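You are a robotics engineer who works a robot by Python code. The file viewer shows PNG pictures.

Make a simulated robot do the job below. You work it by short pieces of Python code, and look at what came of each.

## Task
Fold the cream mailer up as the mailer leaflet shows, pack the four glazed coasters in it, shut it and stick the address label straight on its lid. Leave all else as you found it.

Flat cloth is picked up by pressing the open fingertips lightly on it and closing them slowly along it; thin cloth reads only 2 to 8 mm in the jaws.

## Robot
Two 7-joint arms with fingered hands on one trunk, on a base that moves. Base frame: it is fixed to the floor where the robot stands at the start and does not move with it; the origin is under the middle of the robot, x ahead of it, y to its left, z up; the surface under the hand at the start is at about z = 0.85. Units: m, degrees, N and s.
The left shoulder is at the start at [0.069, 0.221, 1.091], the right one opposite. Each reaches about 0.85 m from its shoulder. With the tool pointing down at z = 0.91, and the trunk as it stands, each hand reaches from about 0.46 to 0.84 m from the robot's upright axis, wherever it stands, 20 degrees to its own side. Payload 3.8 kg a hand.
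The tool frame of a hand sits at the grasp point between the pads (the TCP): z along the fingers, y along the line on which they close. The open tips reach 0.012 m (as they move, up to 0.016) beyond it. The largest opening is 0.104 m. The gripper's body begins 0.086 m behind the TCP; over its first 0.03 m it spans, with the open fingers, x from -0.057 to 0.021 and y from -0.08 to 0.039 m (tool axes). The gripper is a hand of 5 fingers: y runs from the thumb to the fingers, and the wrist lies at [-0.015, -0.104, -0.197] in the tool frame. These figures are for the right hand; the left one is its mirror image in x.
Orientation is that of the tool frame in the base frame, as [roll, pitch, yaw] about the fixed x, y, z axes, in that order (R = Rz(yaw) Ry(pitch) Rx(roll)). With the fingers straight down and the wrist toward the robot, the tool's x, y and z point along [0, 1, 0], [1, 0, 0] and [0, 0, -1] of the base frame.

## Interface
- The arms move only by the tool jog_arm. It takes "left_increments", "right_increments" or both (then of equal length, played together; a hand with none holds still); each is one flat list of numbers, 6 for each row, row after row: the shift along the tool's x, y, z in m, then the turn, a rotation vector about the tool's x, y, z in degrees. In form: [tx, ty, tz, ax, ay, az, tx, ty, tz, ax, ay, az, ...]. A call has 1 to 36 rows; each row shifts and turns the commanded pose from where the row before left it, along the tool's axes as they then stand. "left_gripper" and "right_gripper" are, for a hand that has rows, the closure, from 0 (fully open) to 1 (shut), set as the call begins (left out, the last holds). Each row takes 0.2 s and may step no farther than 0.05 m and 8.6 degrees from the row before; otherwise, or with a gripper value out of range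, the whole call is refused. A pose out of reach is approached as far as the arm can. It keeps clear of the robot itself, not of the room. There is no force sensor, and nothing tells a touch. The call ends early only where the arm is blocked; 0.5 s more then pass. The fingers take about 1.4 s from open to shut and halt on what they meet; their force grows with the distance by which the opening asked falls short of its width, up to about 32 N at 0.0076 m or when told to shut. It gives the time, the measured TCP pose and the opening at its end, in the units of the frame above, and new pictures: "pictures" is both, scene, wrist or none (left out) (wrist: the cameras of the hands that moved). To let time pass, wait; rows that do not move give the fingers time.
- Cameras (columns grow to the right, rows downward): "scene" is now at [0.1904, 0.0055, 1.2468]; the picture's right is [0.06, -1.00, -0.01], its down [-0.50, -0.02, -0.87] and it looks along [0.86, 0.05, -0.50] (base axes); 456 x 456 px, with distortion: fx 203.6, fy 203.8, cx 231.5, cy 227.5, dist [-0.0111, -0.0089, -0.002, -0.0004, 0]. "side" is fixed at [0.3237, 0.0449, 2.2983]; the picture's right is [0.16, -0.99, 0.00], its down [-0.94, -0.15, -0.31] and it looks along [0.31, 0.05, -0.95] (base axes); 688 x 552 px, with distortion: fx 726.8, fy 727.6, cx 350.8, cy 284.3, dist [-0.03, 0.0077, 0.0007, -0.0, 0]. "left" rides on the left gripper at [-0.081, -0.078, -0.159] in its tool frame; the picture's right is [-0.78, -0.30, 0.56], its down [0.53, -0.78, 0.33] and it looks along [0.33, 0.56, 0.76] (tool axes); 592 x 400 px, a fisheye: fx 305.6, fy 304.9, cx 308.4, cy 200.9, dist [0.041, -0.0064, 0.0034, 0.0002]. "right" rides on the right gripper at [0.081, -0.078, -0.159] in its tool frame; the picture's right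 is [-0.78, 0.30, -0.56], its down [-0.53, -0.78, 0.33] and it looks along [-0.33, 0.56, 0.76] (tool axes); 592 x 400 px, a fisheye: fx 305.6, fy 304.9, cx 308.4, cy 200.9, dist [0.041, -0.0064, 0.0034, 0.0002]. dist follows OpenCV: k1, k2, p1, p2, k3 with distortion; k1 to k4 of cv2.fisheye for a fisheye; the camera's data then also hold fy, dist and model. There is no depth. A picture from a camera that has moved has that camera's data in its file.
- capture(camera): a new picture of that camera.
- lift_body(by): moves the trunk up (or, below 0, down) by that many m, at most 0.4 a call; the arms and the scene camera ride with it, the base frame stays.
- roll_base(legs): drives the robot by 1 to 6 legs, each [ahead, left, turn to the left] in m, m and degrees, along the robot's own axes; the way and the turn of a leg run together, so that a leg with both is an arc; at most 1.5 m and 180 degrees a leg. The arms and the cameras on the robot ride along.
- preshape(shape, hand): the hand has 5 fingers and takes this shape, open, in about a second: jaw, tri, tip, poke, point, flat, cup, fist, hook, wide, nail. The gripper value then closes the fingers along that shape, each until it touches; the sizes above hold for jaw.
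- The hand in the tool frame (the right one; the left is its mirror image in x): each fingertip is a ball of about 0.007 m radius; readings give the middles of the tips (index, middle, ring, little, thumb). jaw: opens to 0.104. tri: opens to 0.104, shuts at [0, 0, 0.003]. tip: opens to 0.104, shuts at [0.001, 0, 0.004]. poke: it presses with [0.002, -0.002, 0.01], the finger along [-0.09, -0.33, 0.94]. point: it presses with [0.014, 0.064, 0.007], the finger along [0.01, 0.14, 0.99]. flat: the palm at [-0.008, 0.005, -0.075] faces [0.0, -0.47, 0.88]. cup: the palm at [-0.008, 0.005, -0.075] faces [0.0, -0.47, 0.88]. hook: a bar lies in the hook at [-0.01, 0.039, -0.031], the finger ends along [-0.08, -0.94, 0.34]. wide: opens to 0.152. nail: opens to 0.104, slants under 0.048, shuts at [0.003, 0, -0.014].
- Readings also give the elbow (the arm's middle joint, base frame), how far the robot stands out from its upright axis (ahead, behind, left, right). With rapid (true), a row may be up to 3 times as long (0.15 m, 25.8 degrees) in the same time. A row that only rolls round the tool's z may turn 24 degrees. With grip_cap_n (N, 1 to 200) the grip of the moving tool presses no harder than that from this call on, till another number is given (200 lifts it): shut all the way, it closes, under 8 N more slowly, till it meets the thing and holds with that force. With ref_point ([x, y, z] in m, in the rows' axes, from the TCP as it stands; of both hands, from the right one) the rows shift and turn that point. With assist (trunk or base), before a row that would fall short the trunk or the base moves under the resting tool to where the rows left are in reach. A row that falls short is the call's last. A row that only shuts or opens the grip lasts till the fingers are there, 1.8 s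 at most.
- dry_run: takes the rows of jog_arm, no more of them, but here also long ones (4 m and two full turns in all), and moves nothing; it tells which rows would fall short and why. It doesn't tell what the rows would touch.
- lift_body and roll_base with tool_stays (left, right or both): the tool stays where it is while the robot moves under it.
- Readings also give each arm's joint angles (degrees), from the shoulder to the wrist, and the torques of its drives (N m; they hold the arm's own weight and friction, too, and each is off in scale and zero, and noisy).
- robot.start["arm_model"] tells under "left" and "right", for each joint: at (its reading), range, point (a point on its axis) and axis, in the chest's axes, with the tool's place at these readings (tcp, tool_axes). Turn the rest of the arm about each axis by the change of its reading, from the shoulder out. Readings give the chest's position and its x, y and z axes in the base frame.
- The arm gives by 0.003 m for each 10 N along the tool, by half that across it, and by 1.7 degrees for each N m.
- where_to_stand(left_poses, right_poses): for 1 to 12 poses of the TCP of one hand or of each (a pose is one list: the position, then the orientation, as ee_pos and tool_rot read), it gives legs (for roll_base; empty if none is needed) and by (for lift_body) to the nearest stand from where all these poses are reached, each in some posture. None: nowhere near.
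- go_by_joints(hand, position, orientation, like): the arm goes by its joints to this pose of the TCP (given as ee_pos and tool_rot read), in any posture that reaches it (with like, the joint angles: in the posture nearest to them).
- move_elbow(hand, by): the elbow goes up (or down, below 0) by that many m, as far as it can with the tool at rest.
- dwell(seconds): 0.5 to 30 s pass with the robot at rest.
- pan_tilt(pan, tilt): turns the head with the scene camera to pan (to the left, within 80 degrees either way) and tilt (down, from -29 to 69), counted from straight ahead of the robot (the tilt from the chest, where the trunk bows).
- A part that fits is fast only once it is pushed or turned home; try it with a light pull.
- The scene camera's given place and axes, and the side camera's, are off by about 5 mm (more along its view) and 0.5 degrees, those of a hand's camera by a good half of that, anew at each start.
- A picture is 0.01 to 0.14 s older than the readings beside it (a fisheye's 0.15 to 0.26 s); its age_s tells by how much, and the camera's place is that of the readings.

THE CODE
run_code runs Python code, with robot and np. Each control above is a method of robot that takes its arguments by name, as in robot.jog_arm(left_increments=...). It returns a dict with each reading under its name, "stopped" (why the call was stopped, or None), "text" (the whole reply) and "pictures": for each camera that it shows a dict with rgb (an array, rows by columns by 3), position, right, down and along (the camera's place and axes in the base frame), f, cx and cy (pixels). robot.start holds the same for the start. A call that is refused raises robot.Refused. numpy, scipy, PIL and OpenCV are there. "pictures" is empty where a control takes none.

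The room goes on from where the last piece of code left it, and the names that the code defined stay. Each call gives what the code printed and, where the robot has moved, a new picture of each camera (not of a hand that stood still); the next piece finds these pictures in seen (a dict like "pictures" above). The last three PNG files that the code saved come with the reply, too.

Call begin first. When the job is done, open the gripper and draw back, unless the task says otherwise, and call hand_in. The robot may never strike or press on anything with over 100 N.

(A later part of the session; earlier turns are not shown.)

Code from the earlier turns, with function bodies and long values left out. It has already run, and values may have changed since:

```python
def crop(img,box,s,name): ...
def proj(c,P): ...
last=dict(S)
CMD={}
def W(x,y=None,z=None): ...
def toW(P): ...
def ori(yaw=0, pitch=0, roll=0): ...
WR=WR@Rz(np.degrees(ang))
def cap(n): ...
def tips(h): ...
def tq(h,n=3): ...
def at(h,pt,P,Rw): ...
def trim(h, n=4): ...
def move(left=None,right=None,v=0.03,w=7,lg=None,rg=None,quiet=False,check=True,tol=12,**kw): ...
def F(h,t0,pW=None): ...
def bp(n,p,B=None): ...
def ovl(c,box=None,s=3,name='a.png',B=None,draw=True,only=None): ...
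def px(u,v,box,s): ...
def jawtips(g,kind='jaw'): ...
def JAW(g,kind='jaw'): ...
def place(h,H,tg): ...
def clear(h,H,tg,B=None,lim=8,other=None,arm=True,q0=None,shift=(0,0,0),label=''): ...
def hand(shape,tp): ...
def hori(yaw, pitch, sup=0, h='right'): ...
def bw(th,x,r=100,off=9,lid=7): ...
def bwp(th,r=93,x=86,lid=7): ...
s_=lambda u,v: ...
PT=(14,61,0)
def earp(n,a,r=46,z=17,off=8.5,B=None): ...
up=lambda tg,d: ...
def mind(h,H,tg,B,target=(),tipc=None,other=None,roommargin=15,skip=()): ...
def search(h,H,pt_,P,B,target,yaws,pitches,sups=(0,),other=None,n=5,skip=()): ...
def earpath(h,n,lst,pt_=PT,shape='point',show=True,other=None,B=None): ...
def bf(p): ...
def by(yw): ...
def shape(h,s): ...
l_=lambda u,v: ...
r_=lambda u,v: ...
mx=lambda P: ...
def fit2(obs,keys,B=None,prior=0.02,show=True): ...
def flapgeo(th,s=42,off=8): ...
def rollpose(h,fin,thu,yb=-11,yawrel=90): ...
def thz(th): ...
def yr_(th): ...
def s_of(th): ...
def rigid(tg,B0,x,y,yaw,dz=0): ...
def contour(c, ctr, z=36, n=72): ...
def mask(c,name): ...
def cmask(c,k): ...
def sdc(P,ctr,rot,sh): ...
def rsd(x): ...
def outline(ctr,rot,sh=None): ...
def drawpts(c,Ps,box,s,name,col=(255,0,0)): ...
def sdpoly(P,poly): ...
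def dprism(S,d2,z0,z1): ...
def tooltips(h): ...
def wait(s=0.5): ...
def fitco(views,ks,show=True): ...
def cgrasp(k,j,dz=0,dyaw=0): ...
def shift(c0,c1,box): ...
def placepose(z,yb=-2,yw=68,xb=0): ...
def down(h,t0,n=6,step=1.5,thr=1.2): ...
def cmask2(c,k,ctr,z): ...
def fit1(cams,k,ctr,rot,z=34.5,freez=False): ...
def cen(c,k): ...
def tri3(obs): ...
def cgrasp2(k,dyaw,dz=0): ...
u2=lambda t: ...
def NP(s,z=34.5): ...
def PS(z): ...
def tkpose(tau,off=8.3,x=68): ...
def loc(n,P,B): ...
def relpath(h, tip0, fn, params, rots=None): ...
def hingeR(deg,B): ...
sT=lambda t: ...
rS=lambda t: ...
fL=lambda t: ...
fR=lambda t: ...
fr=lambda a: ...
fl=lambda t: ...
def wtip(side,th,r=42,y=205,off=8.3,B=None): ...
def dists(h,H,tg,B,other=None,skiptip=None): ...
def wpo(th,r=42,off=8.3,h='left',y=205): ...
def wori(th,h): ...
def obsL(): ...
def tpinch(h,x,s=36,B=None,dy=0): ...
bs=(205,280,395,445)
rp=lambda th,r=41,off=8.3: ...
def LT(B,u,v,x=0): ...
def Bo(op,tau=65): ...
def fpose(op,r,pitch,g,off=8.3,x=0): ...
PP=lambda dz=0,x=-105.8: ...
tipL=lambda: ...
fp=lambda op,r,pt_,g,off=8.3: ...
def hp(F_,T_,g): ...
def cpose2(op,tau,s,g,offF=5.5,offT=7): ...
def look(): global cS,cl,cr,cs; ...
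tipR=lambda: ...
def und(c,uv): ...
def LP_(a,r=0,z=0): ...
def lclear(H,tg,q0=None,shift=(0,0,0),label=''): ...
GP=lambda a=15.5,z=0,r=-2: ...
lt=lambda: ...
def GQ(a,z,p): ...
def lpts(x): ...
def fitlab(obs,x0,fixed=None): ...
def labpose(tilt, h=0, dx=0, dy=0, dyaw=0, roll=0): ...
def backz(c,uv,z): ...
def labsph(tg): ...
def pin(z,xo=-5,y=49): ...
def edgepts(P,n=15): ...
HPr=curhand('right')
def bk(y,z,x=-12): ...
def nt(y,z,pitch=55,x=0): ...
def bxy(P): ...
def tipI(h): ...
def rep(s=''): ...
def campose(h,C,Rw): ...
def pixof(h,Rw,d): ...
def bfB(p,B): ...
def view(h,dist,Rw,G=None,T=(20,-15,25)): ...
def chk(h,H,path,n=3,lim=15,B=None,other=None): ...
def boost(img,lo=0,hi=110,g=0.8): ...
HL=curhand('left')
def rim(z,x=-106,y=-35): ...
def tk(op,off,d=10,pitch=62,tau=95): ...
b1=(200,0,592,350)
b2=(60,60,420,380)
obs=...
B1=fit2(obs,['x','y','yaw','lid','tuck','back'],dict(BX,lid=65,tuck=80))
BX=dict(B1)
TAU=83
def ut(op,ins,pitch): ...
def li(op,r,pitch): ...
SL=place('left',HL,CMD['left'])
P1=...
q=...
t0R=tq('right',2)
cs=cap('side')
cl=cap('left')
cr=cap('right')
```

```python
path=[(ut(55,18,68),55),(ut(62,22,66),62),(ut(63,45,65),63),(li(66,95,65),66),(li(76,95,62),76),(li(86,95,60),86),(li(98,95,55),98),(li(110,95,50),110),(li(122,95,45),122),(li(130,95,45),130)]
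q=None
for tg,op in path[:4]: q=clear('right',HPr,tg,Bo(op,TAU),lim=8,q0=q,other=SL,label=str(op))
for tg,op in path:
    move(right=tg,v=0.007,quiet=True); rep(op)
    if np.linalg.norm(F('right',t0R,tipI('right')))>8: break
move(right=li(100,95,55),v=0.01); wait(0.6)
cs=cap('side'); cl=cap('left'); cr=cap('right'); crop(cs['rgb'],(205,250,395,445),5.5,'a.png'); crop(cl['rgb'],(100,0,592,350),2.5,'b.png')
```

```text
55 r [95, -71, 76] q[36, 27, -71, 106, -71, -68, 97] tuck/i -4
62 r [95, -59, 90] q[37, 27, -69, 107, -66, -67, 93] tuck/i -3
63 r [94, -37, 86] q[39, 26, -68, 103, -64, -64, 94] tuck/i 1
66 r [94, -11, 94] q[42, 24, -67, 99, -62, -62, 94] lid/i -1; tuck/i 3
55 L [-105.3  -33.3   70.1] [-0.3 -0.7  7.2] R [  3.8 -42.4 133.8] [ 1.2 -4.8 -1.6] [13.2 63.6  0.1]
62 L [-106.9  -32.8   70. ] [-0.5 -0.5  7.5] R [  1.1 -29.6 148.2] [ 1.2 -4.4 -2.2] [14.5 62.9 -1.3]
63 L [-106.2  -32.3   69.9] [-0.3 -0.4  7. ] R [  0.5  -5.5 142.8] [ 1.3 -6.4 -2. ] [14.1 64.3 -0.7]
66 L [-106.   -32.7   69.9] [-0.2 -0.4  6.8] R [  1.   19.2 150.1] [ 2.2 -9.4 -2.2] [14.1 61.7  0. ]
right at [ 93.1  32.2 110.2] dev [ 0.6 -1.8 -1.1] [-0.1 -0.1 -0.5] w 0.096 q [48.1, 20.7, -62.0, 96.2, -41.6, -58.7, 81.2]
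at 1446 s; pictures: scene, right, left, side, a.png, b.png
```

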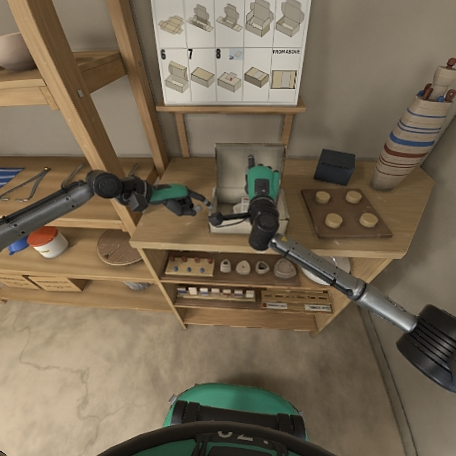

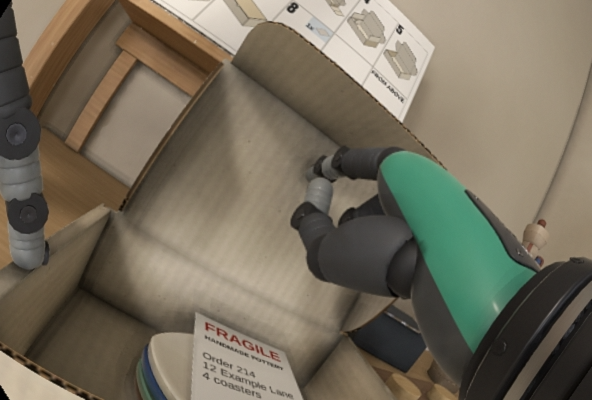

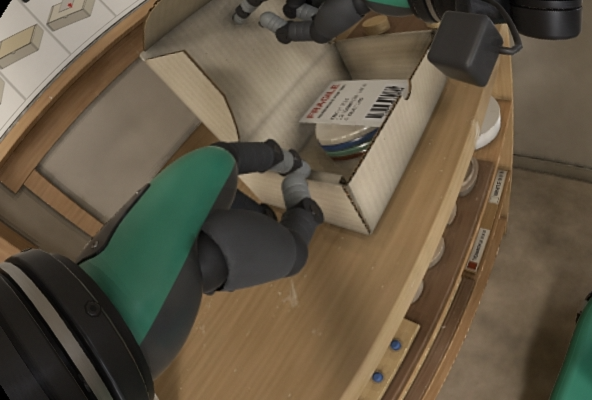

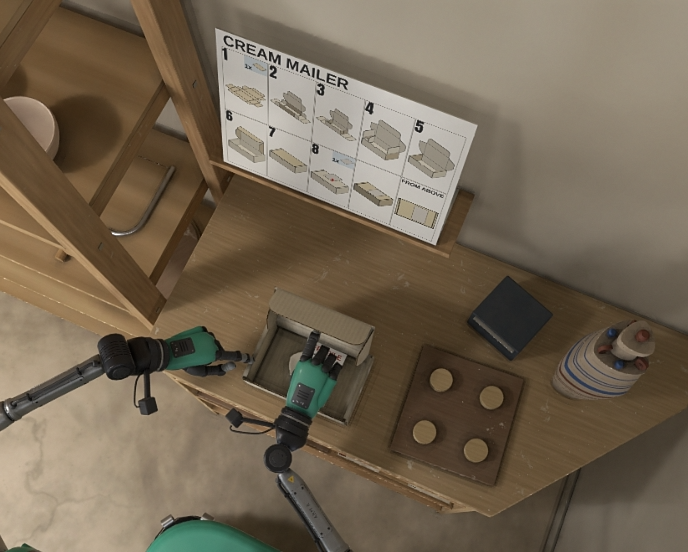

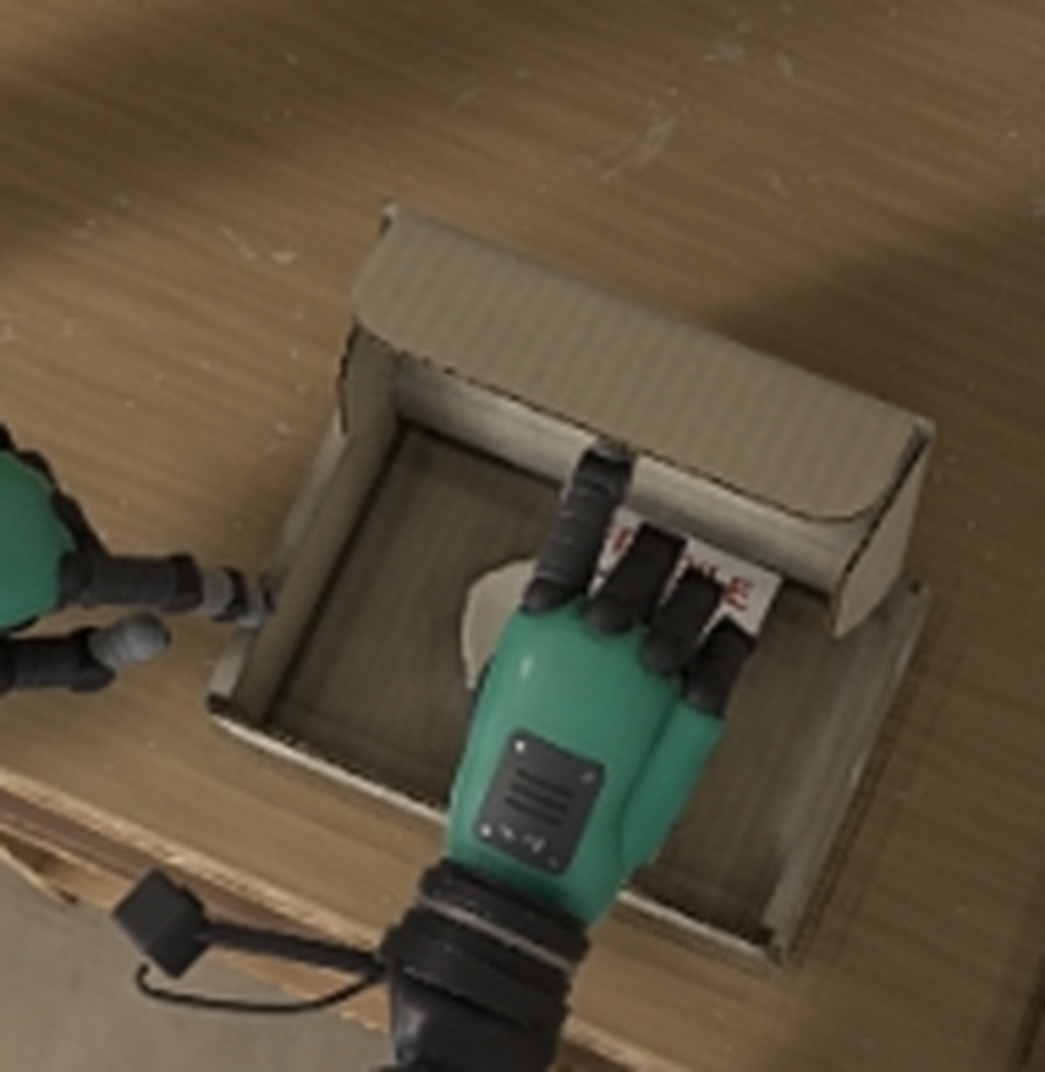

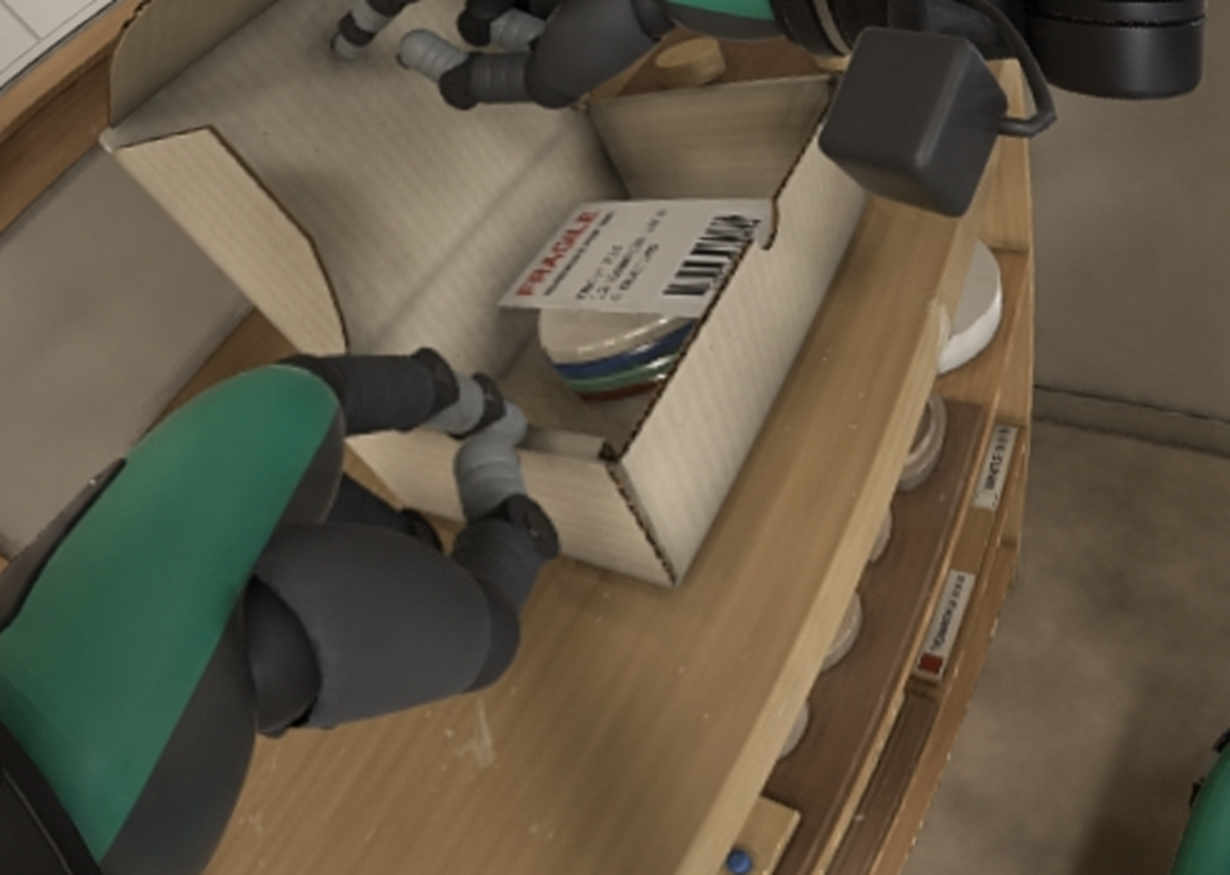

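```python
move(right=[li(110,95,50),li(120,95,47),li(131,95,45)],v=0.008); wait(0.6)
move(right=[li(115,95,48),li(95,95,50),up(li(85,90,45),(0,-25,10))],v=0.012); wait(0.8)
cs=cap('side'); cl=cap('left'); cr=cap('right'); crop(cs['rgb'],(205,250,395,445),5.5,'a.png'); crop(cl['rgb'],(100,0,592,350),2.5,'b.png')
```

```text
right at [ 94.1  72.7 100.4] dev [ 2.7 -1.1 -0.3] [ 0.2 -0.1 -0.3] w 0.0 q [54.3, 17.0, -60.0, 87.1, -25.8, -56.3, 73.1]
right at [ 93.8 -25.3 120.7] dev [ 0.4 -1.7 -1.2] [ 0.1 -0.2 -0.2] w 0.0 q [46.1, 23.7, -60.2, 111.0, -27.3, -70.0, 68.4]
at 1452 s; pictures: scene, right, side, a.png, b.png
```

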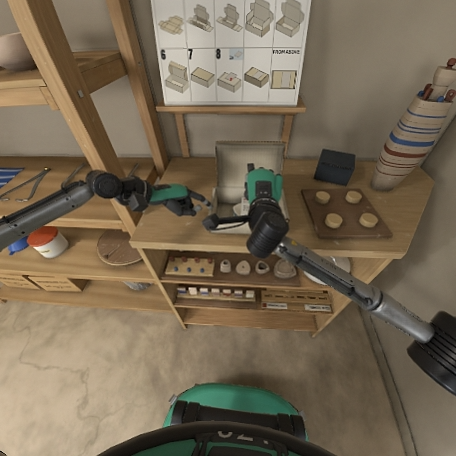

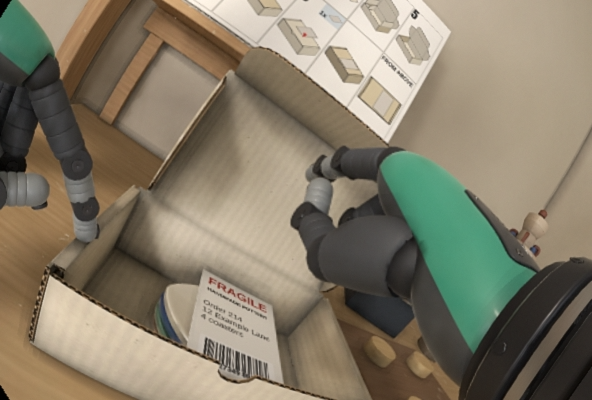

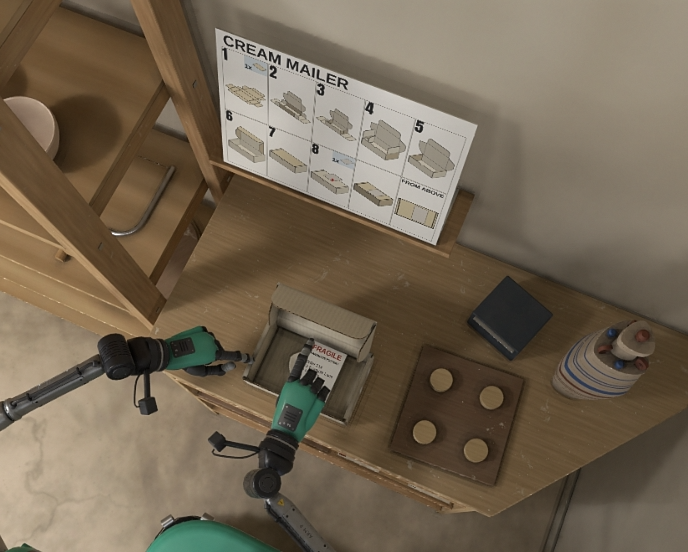

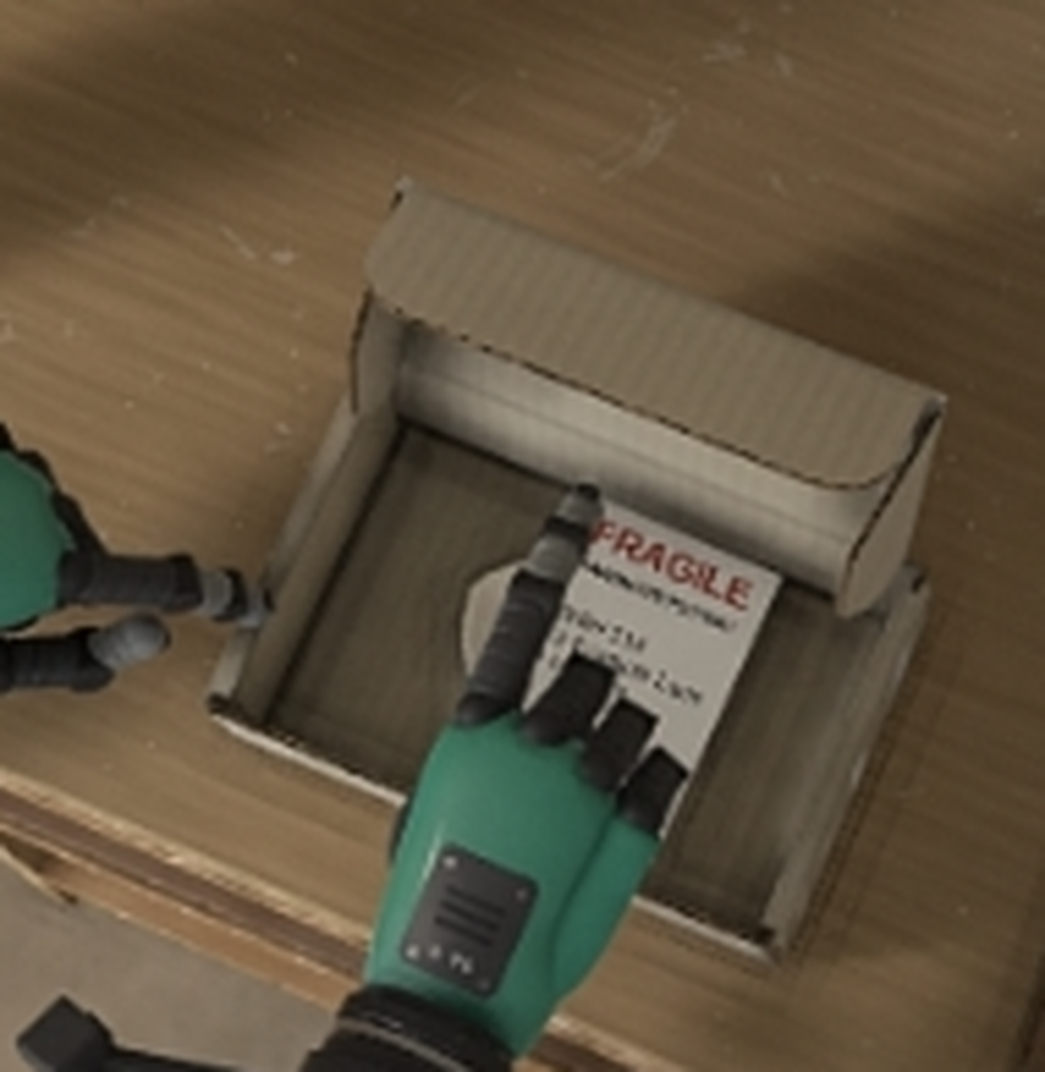

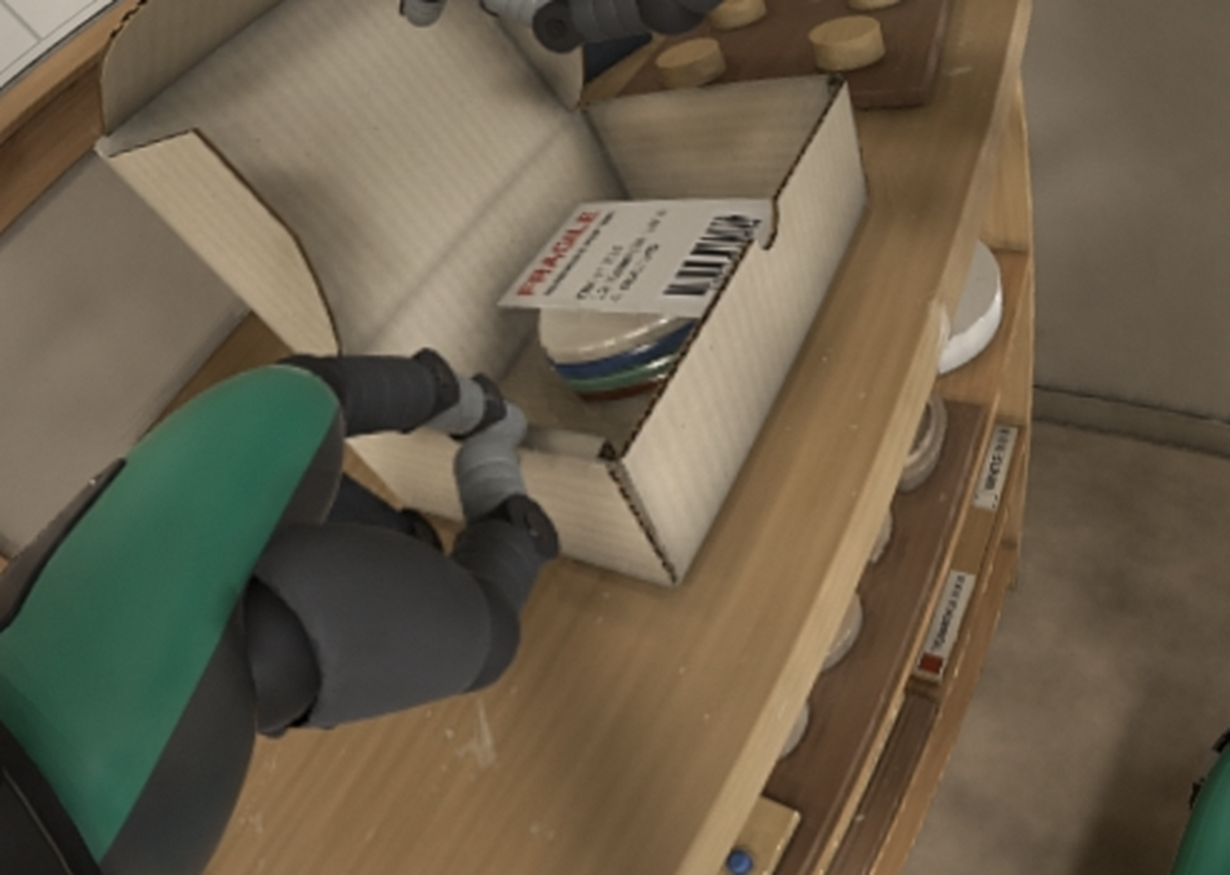

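```python
move(left=[rim(80),rim(130,-115,-45)],right=up(CMD['right'],(50,-95,10)),v=0.012); wait(0.6)
cs=cap('side'); cl=cap('left'); cr=cap('right'); cS=cap('scene')
b3=(235,275,385,430); b4=(250,20,480,250); b5=(60,130,350,400)
crop(cs['rgb'],b3,7,'a.png'); crop(cl['rgb'],b4,5,'b.png'); crop(cr['rgb'],b5,4,'c.png')
```

```text
left at [-81.9 -91.  116.2] dev [0.3 1.2 1.1] [-0.2  0.3 -0.2] w 0.0962 q [56.5, 64.8, -47.8, 109.8, 89.3, -51.7, -2.0]
right at [ 145.5 -121.2  132.1] dev [ 2.1 -2.6  0.2] [ 0.1 -0.2 -0.2] w 0.0 q [36.8, 38.3, -59.9, 134.7, -29.5, -78.1, 68.5]
at 1456 s; pictures: scene, right, left, side, a.png, b.png, c.png
```

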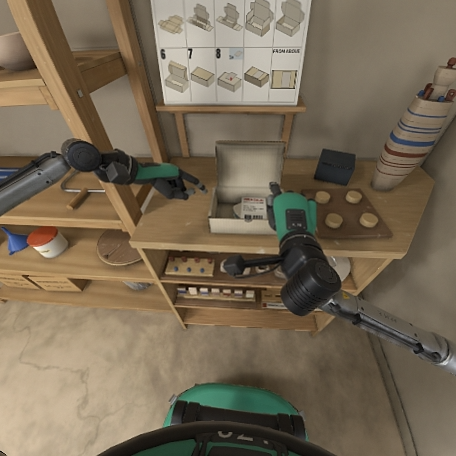

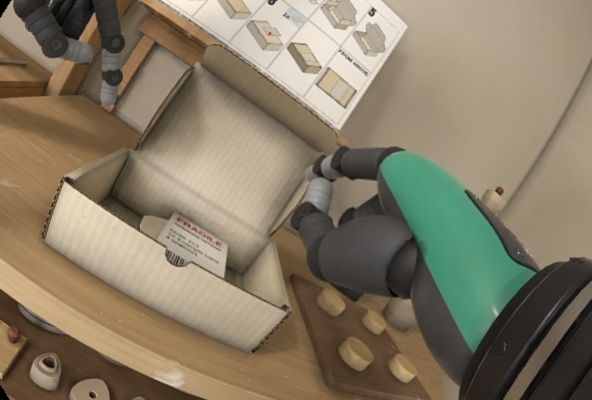

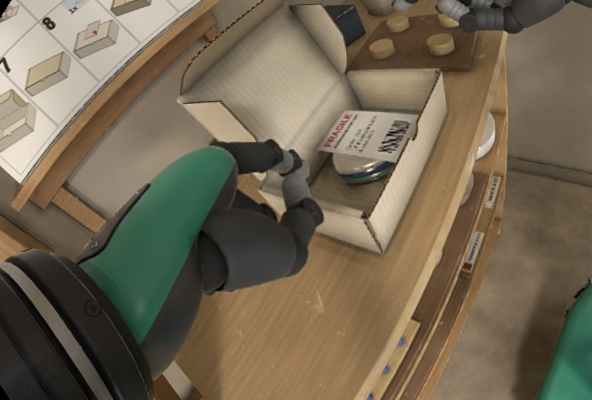

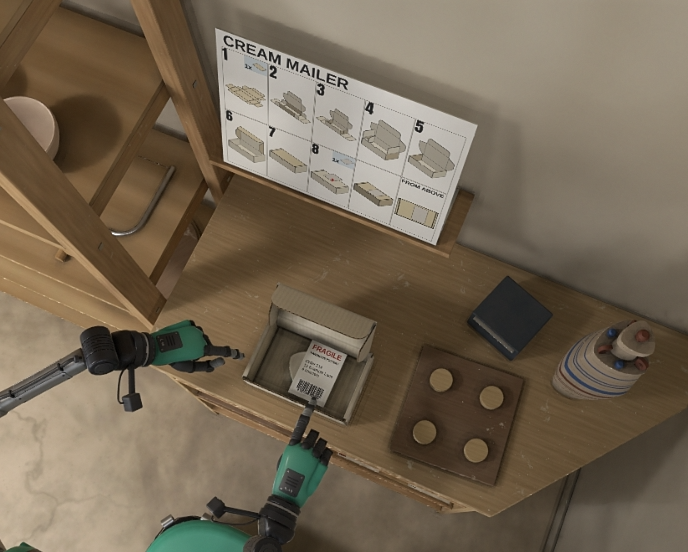

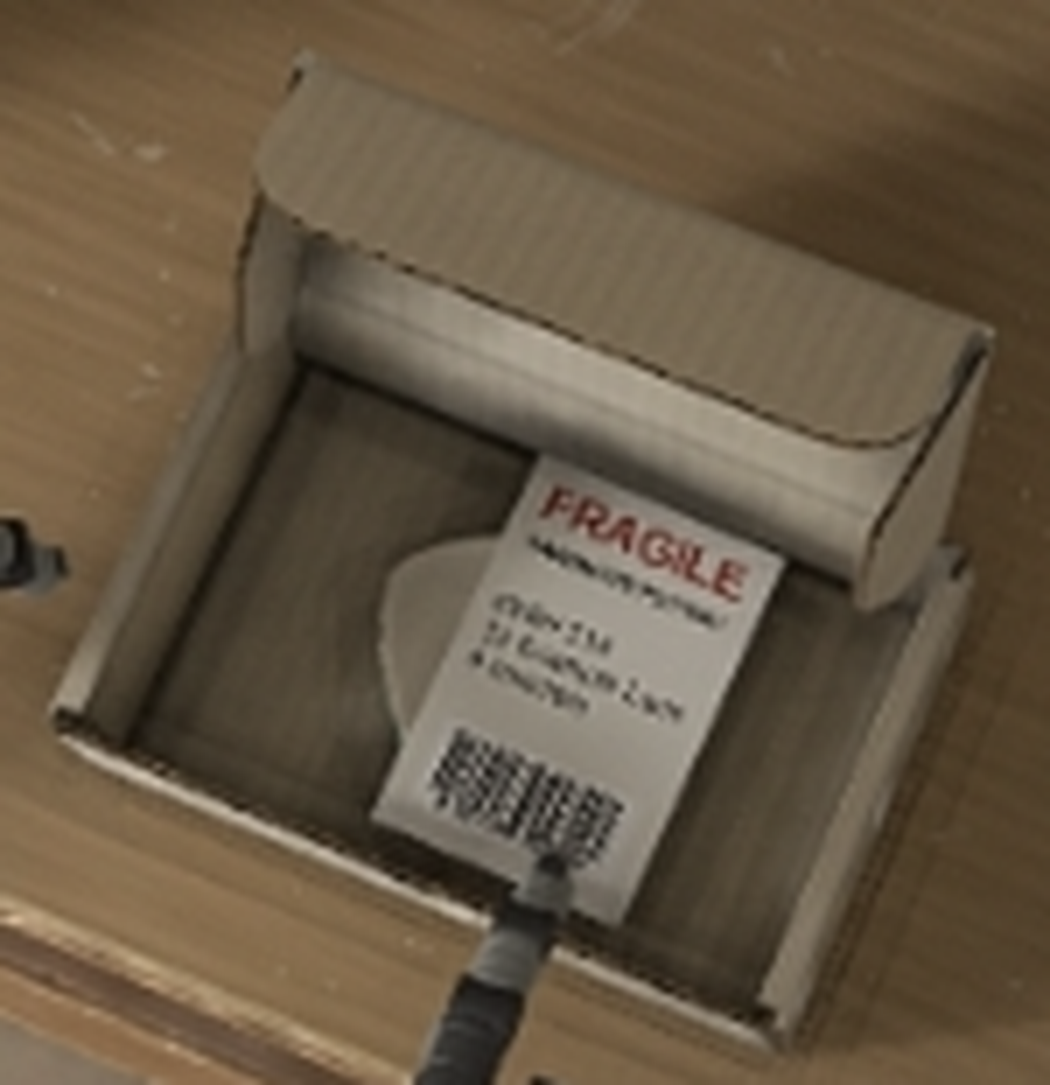

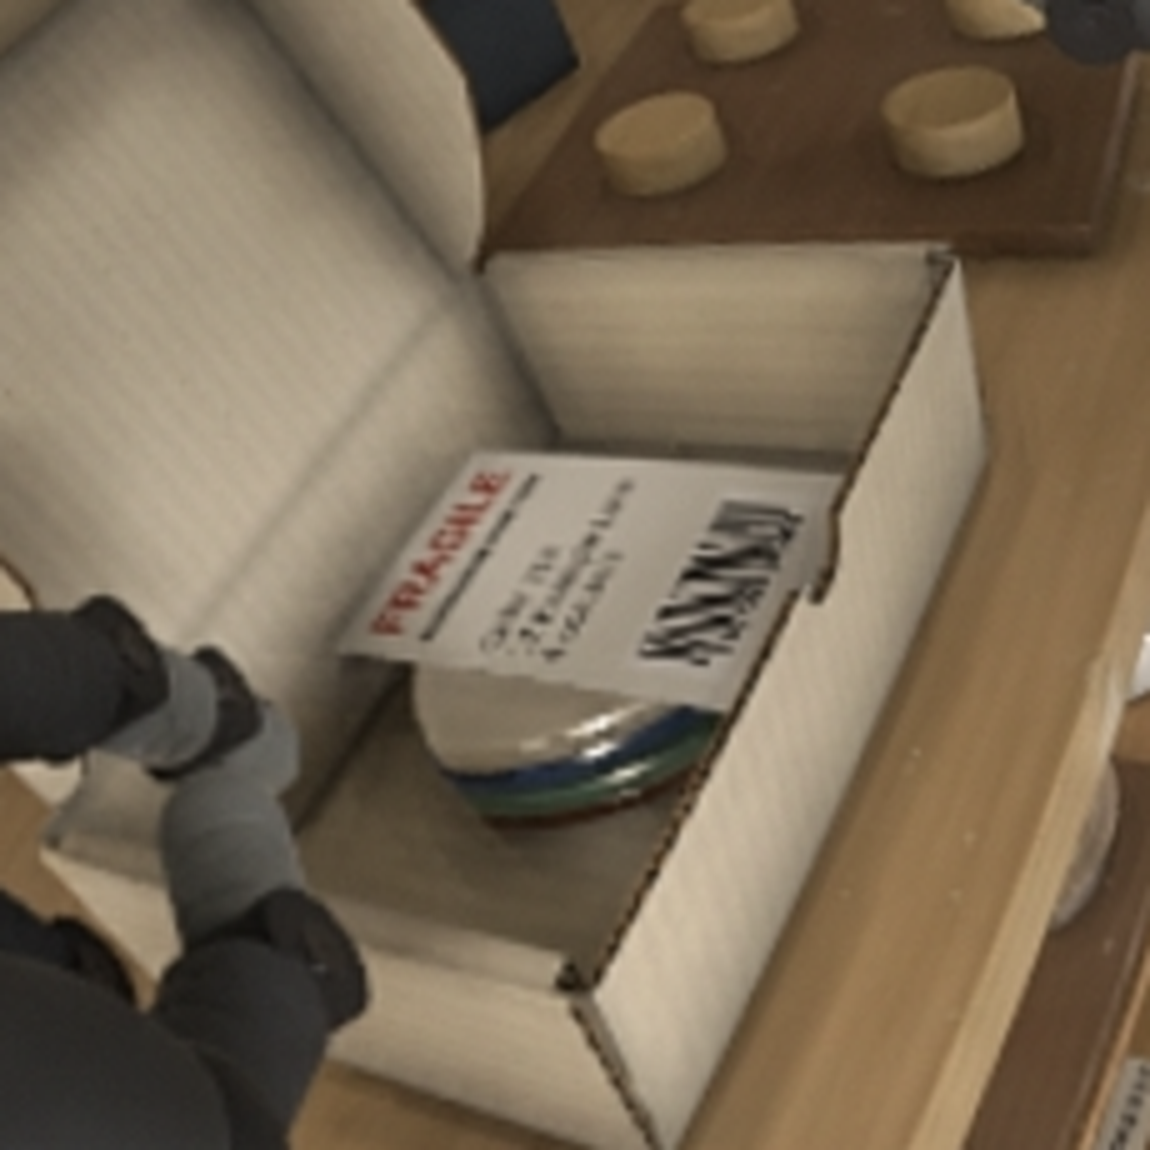

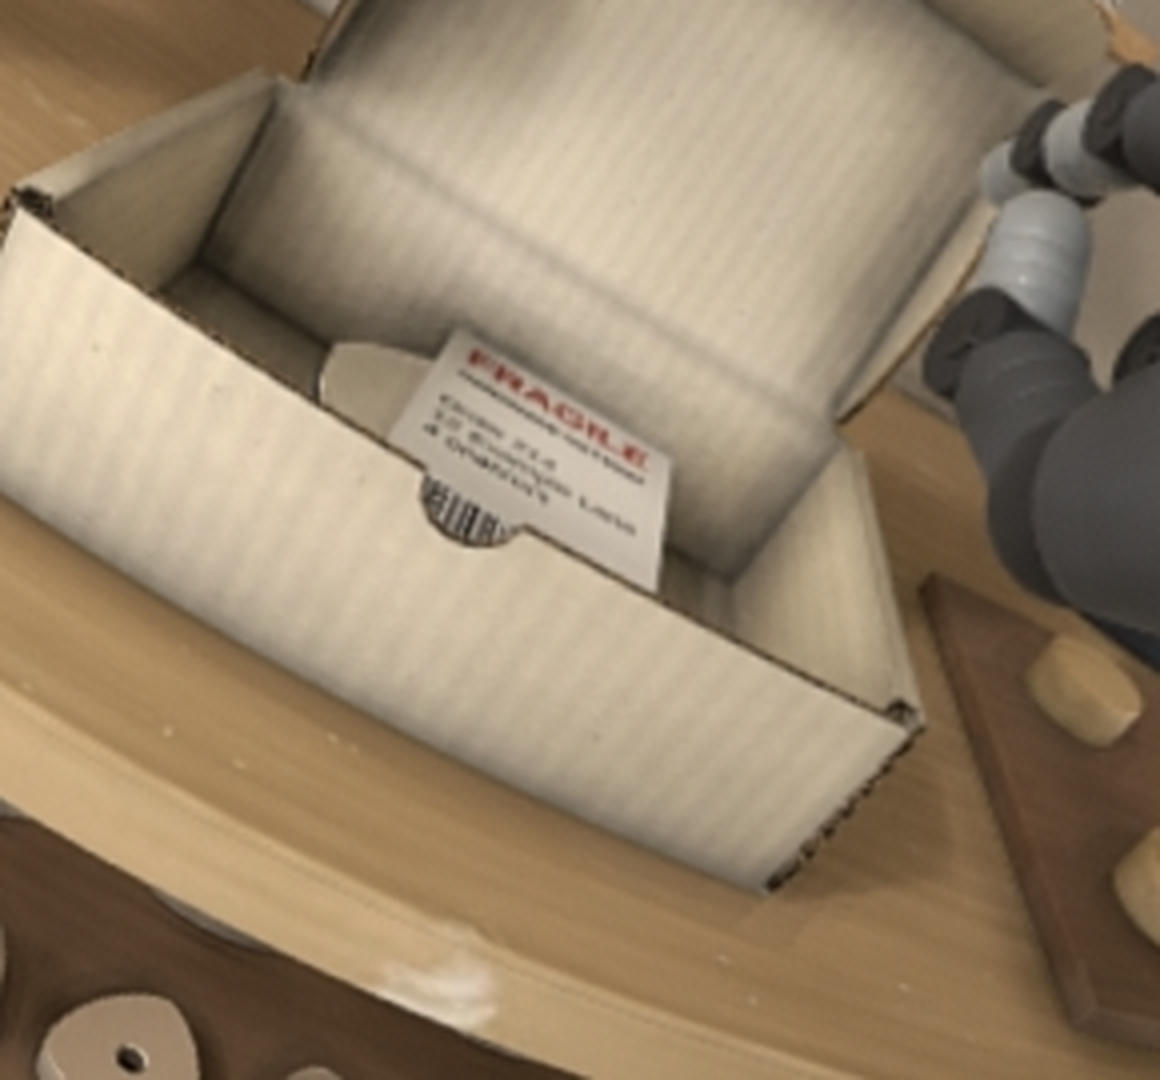

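```python
obs=[(cs,'sideL',(-172,-68),px(52,712,b3,7)),(cs,'sideR',(172,-68),px(783,1042,b3,7)),(cs,'sideR',(172,68),px(970,552,b3,7)),
(cs,'lid',(-96.5,259,-1),px(303,52,b3,7)),(cs,'lid',(96.5,259,-1),px(993,330,b3,7)),(cs,'tuck',(72,317),px(835,442,b3,7)),(cs,'tuck',(-72,317),px(300,220,b3,7)),
(cl,'sideL',(-172,-68),px(572,998,b4,5)),(cl,'sideR',(172,-68),px(955,250,b4,5)),(cl,'sideR',(108.5,-68),px(988,455,b4,5)),(cl,'sideL',(-172,68),px(42,848,b4,5)),
(cr,'sideL',(-172,-68),px(12,190,b5,4)),(cr,'sideR',(172,-68),px(925,722,b5,4)),(cr,'sideR',(108.5,-68),px(772,892,b5,4)),(cr,'sideL',(-172,68),px(262,70,b5,4)),(cr,'sideR',(172,68),px(862,452,b5,4))]
BX=fit2(obs,['x','y','yaw','lid','tuck'],dict(BX,lid=-12)); print('open',180-BX['back']-BX['lid'])
lo=[(cs,'FL',px(370,818,b3,7)),(cs,'BL',px(542,452,b3,7)),(cs,'BR',px(785,555,b3,7)),(cs,'FR',px(620,925,b3,7)),
(cl,'BL',px(337,654,b4,5)),(cl,'BR',px(476,452,b4,5)),(cr,'BL',px(457,330,b5,4)),(cr,'BR',px(672,456,b5,4))]
xl=fitlab(lo,[100,-60,42,1,0,0]); P,_=lpts(xl); print({k:bxy(v) for k,v in P.items()})
zc=np.mean([v[2] for v in P.values()])
print([bxy(list(backz(cs,px(*p,b3,7),zc))+[zc]).tolist() for p in ((495,537),(450,540),(410,553),(388,578),(378,620),(380,670),(397,735))])
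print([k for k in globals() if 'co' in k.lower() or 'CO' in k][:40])
```

```text
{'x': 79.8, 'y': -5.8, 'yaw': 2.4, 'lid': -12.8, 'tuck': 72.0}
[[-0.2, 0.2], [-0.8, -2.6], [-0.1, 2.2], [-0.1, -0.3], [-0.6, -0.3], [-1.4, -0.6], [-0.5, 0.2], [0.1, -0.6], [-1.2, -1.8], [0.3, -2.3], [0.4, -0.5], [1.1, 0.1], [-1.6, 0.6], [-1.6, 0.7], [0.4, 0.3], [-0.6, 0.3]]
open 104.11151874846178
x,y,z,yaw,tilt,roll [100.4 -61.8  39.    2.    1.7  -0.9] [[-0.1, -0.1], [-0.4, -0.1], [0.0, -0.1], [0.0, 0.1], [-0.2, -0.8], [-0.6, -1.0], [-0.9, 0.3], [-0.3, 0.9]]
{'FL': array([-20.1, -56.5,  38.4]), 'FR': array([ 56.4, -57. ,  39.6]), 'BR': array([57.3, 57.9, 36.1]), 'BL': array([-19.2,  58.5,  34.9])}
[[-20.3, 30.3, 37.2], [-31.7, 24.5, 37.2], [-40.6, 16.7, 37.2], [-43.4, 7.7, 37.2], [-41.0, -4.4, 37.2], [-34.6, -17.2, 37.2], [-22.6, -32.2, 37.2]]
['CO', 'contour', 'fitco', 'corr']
at 1456 s; pictures: none, as the robot has not moved
```

```python
def ps(x,z,y=0.5,pitch=15): return at('right',PT,bf((x,y,z)),ori(BX['yaw'],pitch))
chk('right',HPr,[ps(69,130,-20),ps(69,80),ps(69,37.5),ps(50,37.5)],2,lim=14,other=place('left',HL,CMD['left']))
HT=JAW(0.18,'tri')
def gp(x,y,z,yaw=90,pitch=0,sup=0): return at('right',(0,0,6),bf((x,y,z)),hori(BX['yaw']+yaw,pitch,sup))
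q=None
for tg in (gp(60,-60,170,0,15),gp(50,-60,160,30,10),gp(30,-50,150,60,5),gp(6,-38,130),gp(6,-38,70),gp(6,-38,37)): q=clear('right',HT,tg,BX,lim=14,q0=q,other=place('left',HL,CMD['left']))
```

```text
r [155, -100, 123] q[43, 36, -52, 130, -5, -83, 60] 
 r [166, -81, 114] q[49, 32, -46, 121, 15, -88, 51] 
 r [166, -71, 89] q[47, 32, -48, 118, 13, -84, 52] 
 r [165, -61, 64] q[45, 32, -49, 115, 11, -80, 52] 
 r [165, -61, 43] q[44, 32, -50, 114, 9, -77, 53] front/t -4; earFR/r 4; sideR/r 1; brR/r 1; inR/r 2
 r [165, -61, 22] q[42, 32, -51, 112, 7, -75, 54] front/t -10; earFR/r -7; sideR/r -10; brR/r -8; inR/r -5
 r [156, -61, 22] q[42, 31, -52, 112, 6, -75, 55] front/t -10; earFR/r -5; sideR/l -8; brR/l -8; inR/r -6
 r [146, -61, 22] q[43, 29, -53, 111, 5, -76, 55] front/l -10; earFR/l -7; sideR/l -4; brR/l -9; inR/l -9
 r [142, -65, 176] q[56, 23, -43, 116, 16, -96, 46] 
 r [133, -65, 166] q[55, 26, -35, 110, 42, -84, 17] 
 r [112, -55, 156] q[61, 19, -33, 91, 63, -86, -18] 
 r [87, -44, 136] q[71, 8, -37, 65, 73, -95, -52] 
 r [87, -44, 76] q[66, 9, -38, 65, 71, -90, -56] 
 r [87, -44, 43] q[63, 9, -39, 63, 70, -87, -59] front/i 13
at 1456 s; pictures: none, as the robot has not moved
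```

```python
TT=jawtips(0.18,'tri')[4]+[0,0,3]
def th(x,z,y=0,yaw=90,pitch=12,sup=0): return at('right',TT,bf((x,y,z)),hori(BX['yaw']+yaw,pitch,sup))
for yaw,pitch,sup in ((90,12,0),(90,12,-15),(75,12,-10),(60,12,0),(60,12,-15),(70,10,0)):
    print((yaw,pitch,sup),'tool z',np.round(hori(yaw,pitch,sup)[:,2],2),'tips',[bxy(toW(th(68,37.5,0,yaw,pitch,sup)[0])+hori(BX['yaw']+yaw,pitch,sup)@t).tolist() for t in jawtips(0.18,'tri')[:2]])
    for x,z in ((68,80),(68,37.5),(50,37.5)): clear('right',HT,th(x,z,0,yaw,pitch,sup),BX,lim=16,q0=q)
```

```text
(90, 12, 0) tool z [-0.21  0.   -0.98] tips [[-28.1, -6.0, 60.0], [-29.8, 11.0, 59.5]]
 r [100, -5, 95] q[70, 7, -31, 49, 78, -88, -68] tuck/wrist 10; wingR/palm -1
 r [100, -5, 53] q[67, 7, -32, 47, 78, -86, -73] wingR/palm -14
 r [82, -6, 53] q[68, 5, -32, 46, 77, -84, -72] wingR/wrist -15
(90, 12, -15) tool z [-0.22  0.23 -0.95] tips [[-27.2, -18.2, 56.9], [-30.2, -1.8, 60.7]]
 r [101, -12, 95] q[61, 13, -31, 68, 77, -83, -73] 
 r [101, -12, 52] q[58, 12, -32, 65, 76, -80, -78] wingR/palm 12
 r [83, -13, 52] q[59, 11, -33, 65, 75, -79, -76] wingR/wrist 13
(75, 12, -10) tool z [-0.16  0.2  -0.97] tips [[-28.0, 11.0, 58.3], [-26.2, 27.8, 60.6]]
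 r [100, 3, 95] q[60, 13, -31, 72, 69, -77, -56] 
 r [100, 3, 53] q[56, 13, -32, 70, 69, -73, -59] wingR/palm 5
 r [82, 2, 53] q[57, 11, -33, 69, 68, -72, -58] wingR/palm 11
(60, 12, 0) tool z [-0.18  0.1  -0.98] tips [[-18.2, 42.8, 60.0], [-11.2, 58.4, 59.5]]
 r [105, 19, 95] q[59, 12, -30, 71, 62, -73, -36] lid/m 9; wingR/palm -3
 r [105, 19, 53] q[56, 12, -31, 69, 62, -69, -39] back/m -0; lid/m -0; wingR/palm -13
 r [87, 18, 53] q[57, 10, -32, 68, 61, -68, -38] back/m -0; lid/m -0; wingR/palm -4
(60, 12, -15) tool z [-0.07  0.31 -0.95] tips [[-23.6, 31.8, 56.9], [-17.9, 47.5, 60.7]]
 r [102, 13, 95] q[55, 14, -32, 82, 55, -70, -41] 
 r [102, 13, 52] q[51, 14, -33, 80, 54, -65, -44] back/m 12; lid/m 12; wingR/palm 15
 r [84, 12, 52] q[52, 12, -34, 79, 53, -65, -42] back/m 12; lid/m 12
(70, 10, 0) tool z [-0.16  0.06 -0.98] tips [[-25.0, 27.5, 56.6], [-20.8, 44.0, 56.1]]
 r [102, 12, 94] q[64, 11, -32, 64, 69, -78, -46] wingR/palm -1
 r [102, 12, 51] q[60, 11, -32, 62, 68, -74, -50] back/m 14; lid/l 10; wingR/palm -13
 r [84, 11, 51] q[61, 9, -33, 61, 67, -73, -49] back/m 14; lid/l 10; wingR/palm -6
at 1456 s; pictures: none, as the robot has not moved
```

```python
a=gp(70,-90,190,0,20)
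chk('right',HPr,[a],3,lim=20)
move(right=a,v=0.02,w=5); shape('right','tri')
path=[gp(55,-65,175,30,10,-5),gp(35,-50,160,60,10,-12),th(68,120,0,90,10,-17)]
chk('right',JAW(0,'tri'),path,2,lim=20,other=place('left',HL,CMD['left']))
move(right=path,v=0.02,w=5,rg=0.15,grip_cap_n=3); wait(0.6)
print(np.round(np.array(last['right_fingertips'])*1000,1)); trim('right')
```

```text
r [147, -111, 153] q[43, 35, -54, 134, -12, -84, 61] 
 r [150, -103, 174] q[49, 32, -48, 132, 2, -91, 54] 
 r [154, -95, 196] q[55, 27, -43, 126, 14, -98, 49] 
right at [154.9 -95.7 195.5] dev [ 1.2 -0.9 -0.1] [-0.2 -0.   0. ] w 0.096 q [54.2, 27.3, -42.4, 126.7, 14.6, -98.5, 48.8]
 r [146, -82, 188] q[56, 29, -39, 121, 29, -90, 34] 
 r [138, -70, 181] q[58, 28, -38, 112, 43, -85, 16] 
 r [128, -63, 173] q[58, 28, -37, 107, 53, -79, -3] 
 r [117, -56, 166] q[60, 26, -37, 100, 63, -77, -23] 
 r [109, -34, 149] q[62, 22, -36, 87, 73, -78, -46] 
 r [100, -13, 133] q[67, 15, -36, 71, 80, -83, -70] 
right at [101.3 -15.3 130.4] dev [ 0.9 -2.2 -2.2] [ 0.   0.1 -0.2] w 0.0874 q [67.3, 18.5, -39.7, 72.4, 83.9, -80.6, -68.5]
[[  9.8  52.1   4. ]
 [ -7.5  50.8   3.7]
 [-24.6  -7.4 -56.1]
 [-35.9  -7.9 -62.3]
 [  0.2 -53.1   2.9]]
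right trim [ 1.1 -1.6 -0.8] [ 0.   0.1 -0.3]
at 1468 s; pictures: scene, right, side
```

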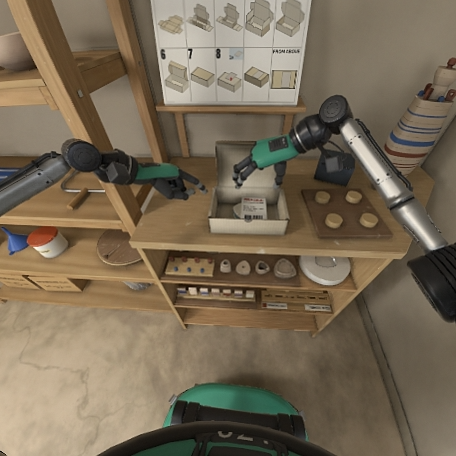

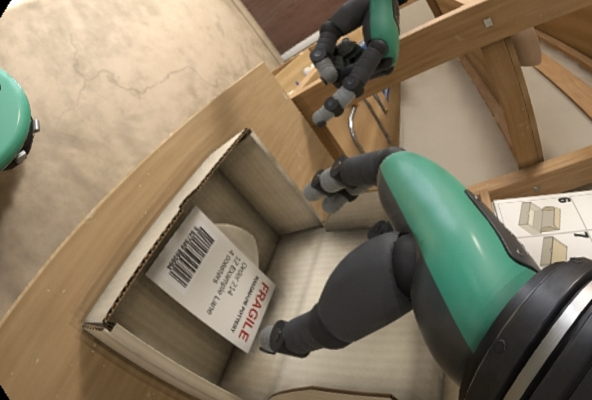

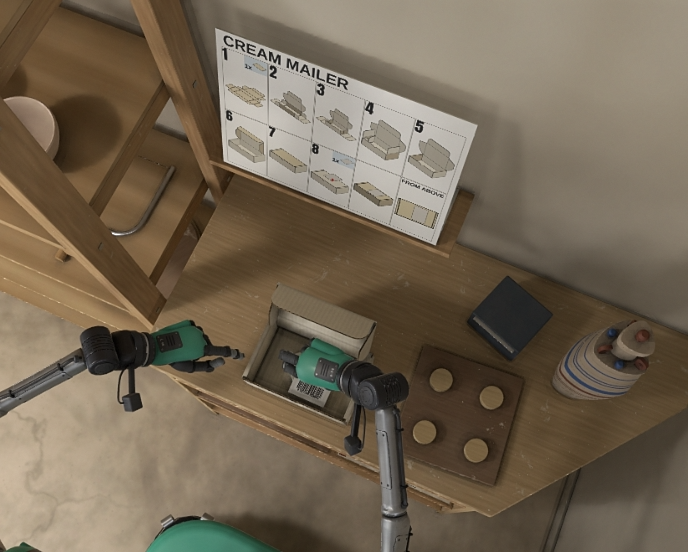

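```python
TT=np.array([0,-53,3.])
move(right=th(71,68,0,90,10,-17),v=0.01); wait(0.6)
cs=cap('side'); cl=cap('left'); cr=cap('right')
b6=(60,130,380,400); crop(cr['rgb'],b6,4,'c.png'); crop(cl['rgb'],b4,5,'b.png')
print([bxy(t).tolist() for t in tips('right')[[0,1,4]]])
P,_=lpts(xl); print({k:np.round((np.ravel(proj(cr,W(v)))-b6[:2]+0.5)*4) for k,v in P.items()})
```

```text
right at [ 99.8 -13.3  78.6] dev [-0.1 -0.2 -0.4] [0.  0.1 0.1] w 0.0874 q [63.2, 17.5, -40.5, 69.5, 82.6, -77.2, -73.7]
[[-30.9, -23.9, 80.4], [-31.2, -7.3, 85.3], [71.3, -0.4, 67.8]]
{'FL': array([690., 219.]), 'FR': array([472., 540.]), 'BR': array([922., 909.]), 'BL': array([1018.,  597.])}
at 1470 s; pictures: scene, right, side, c.png, b.png
```

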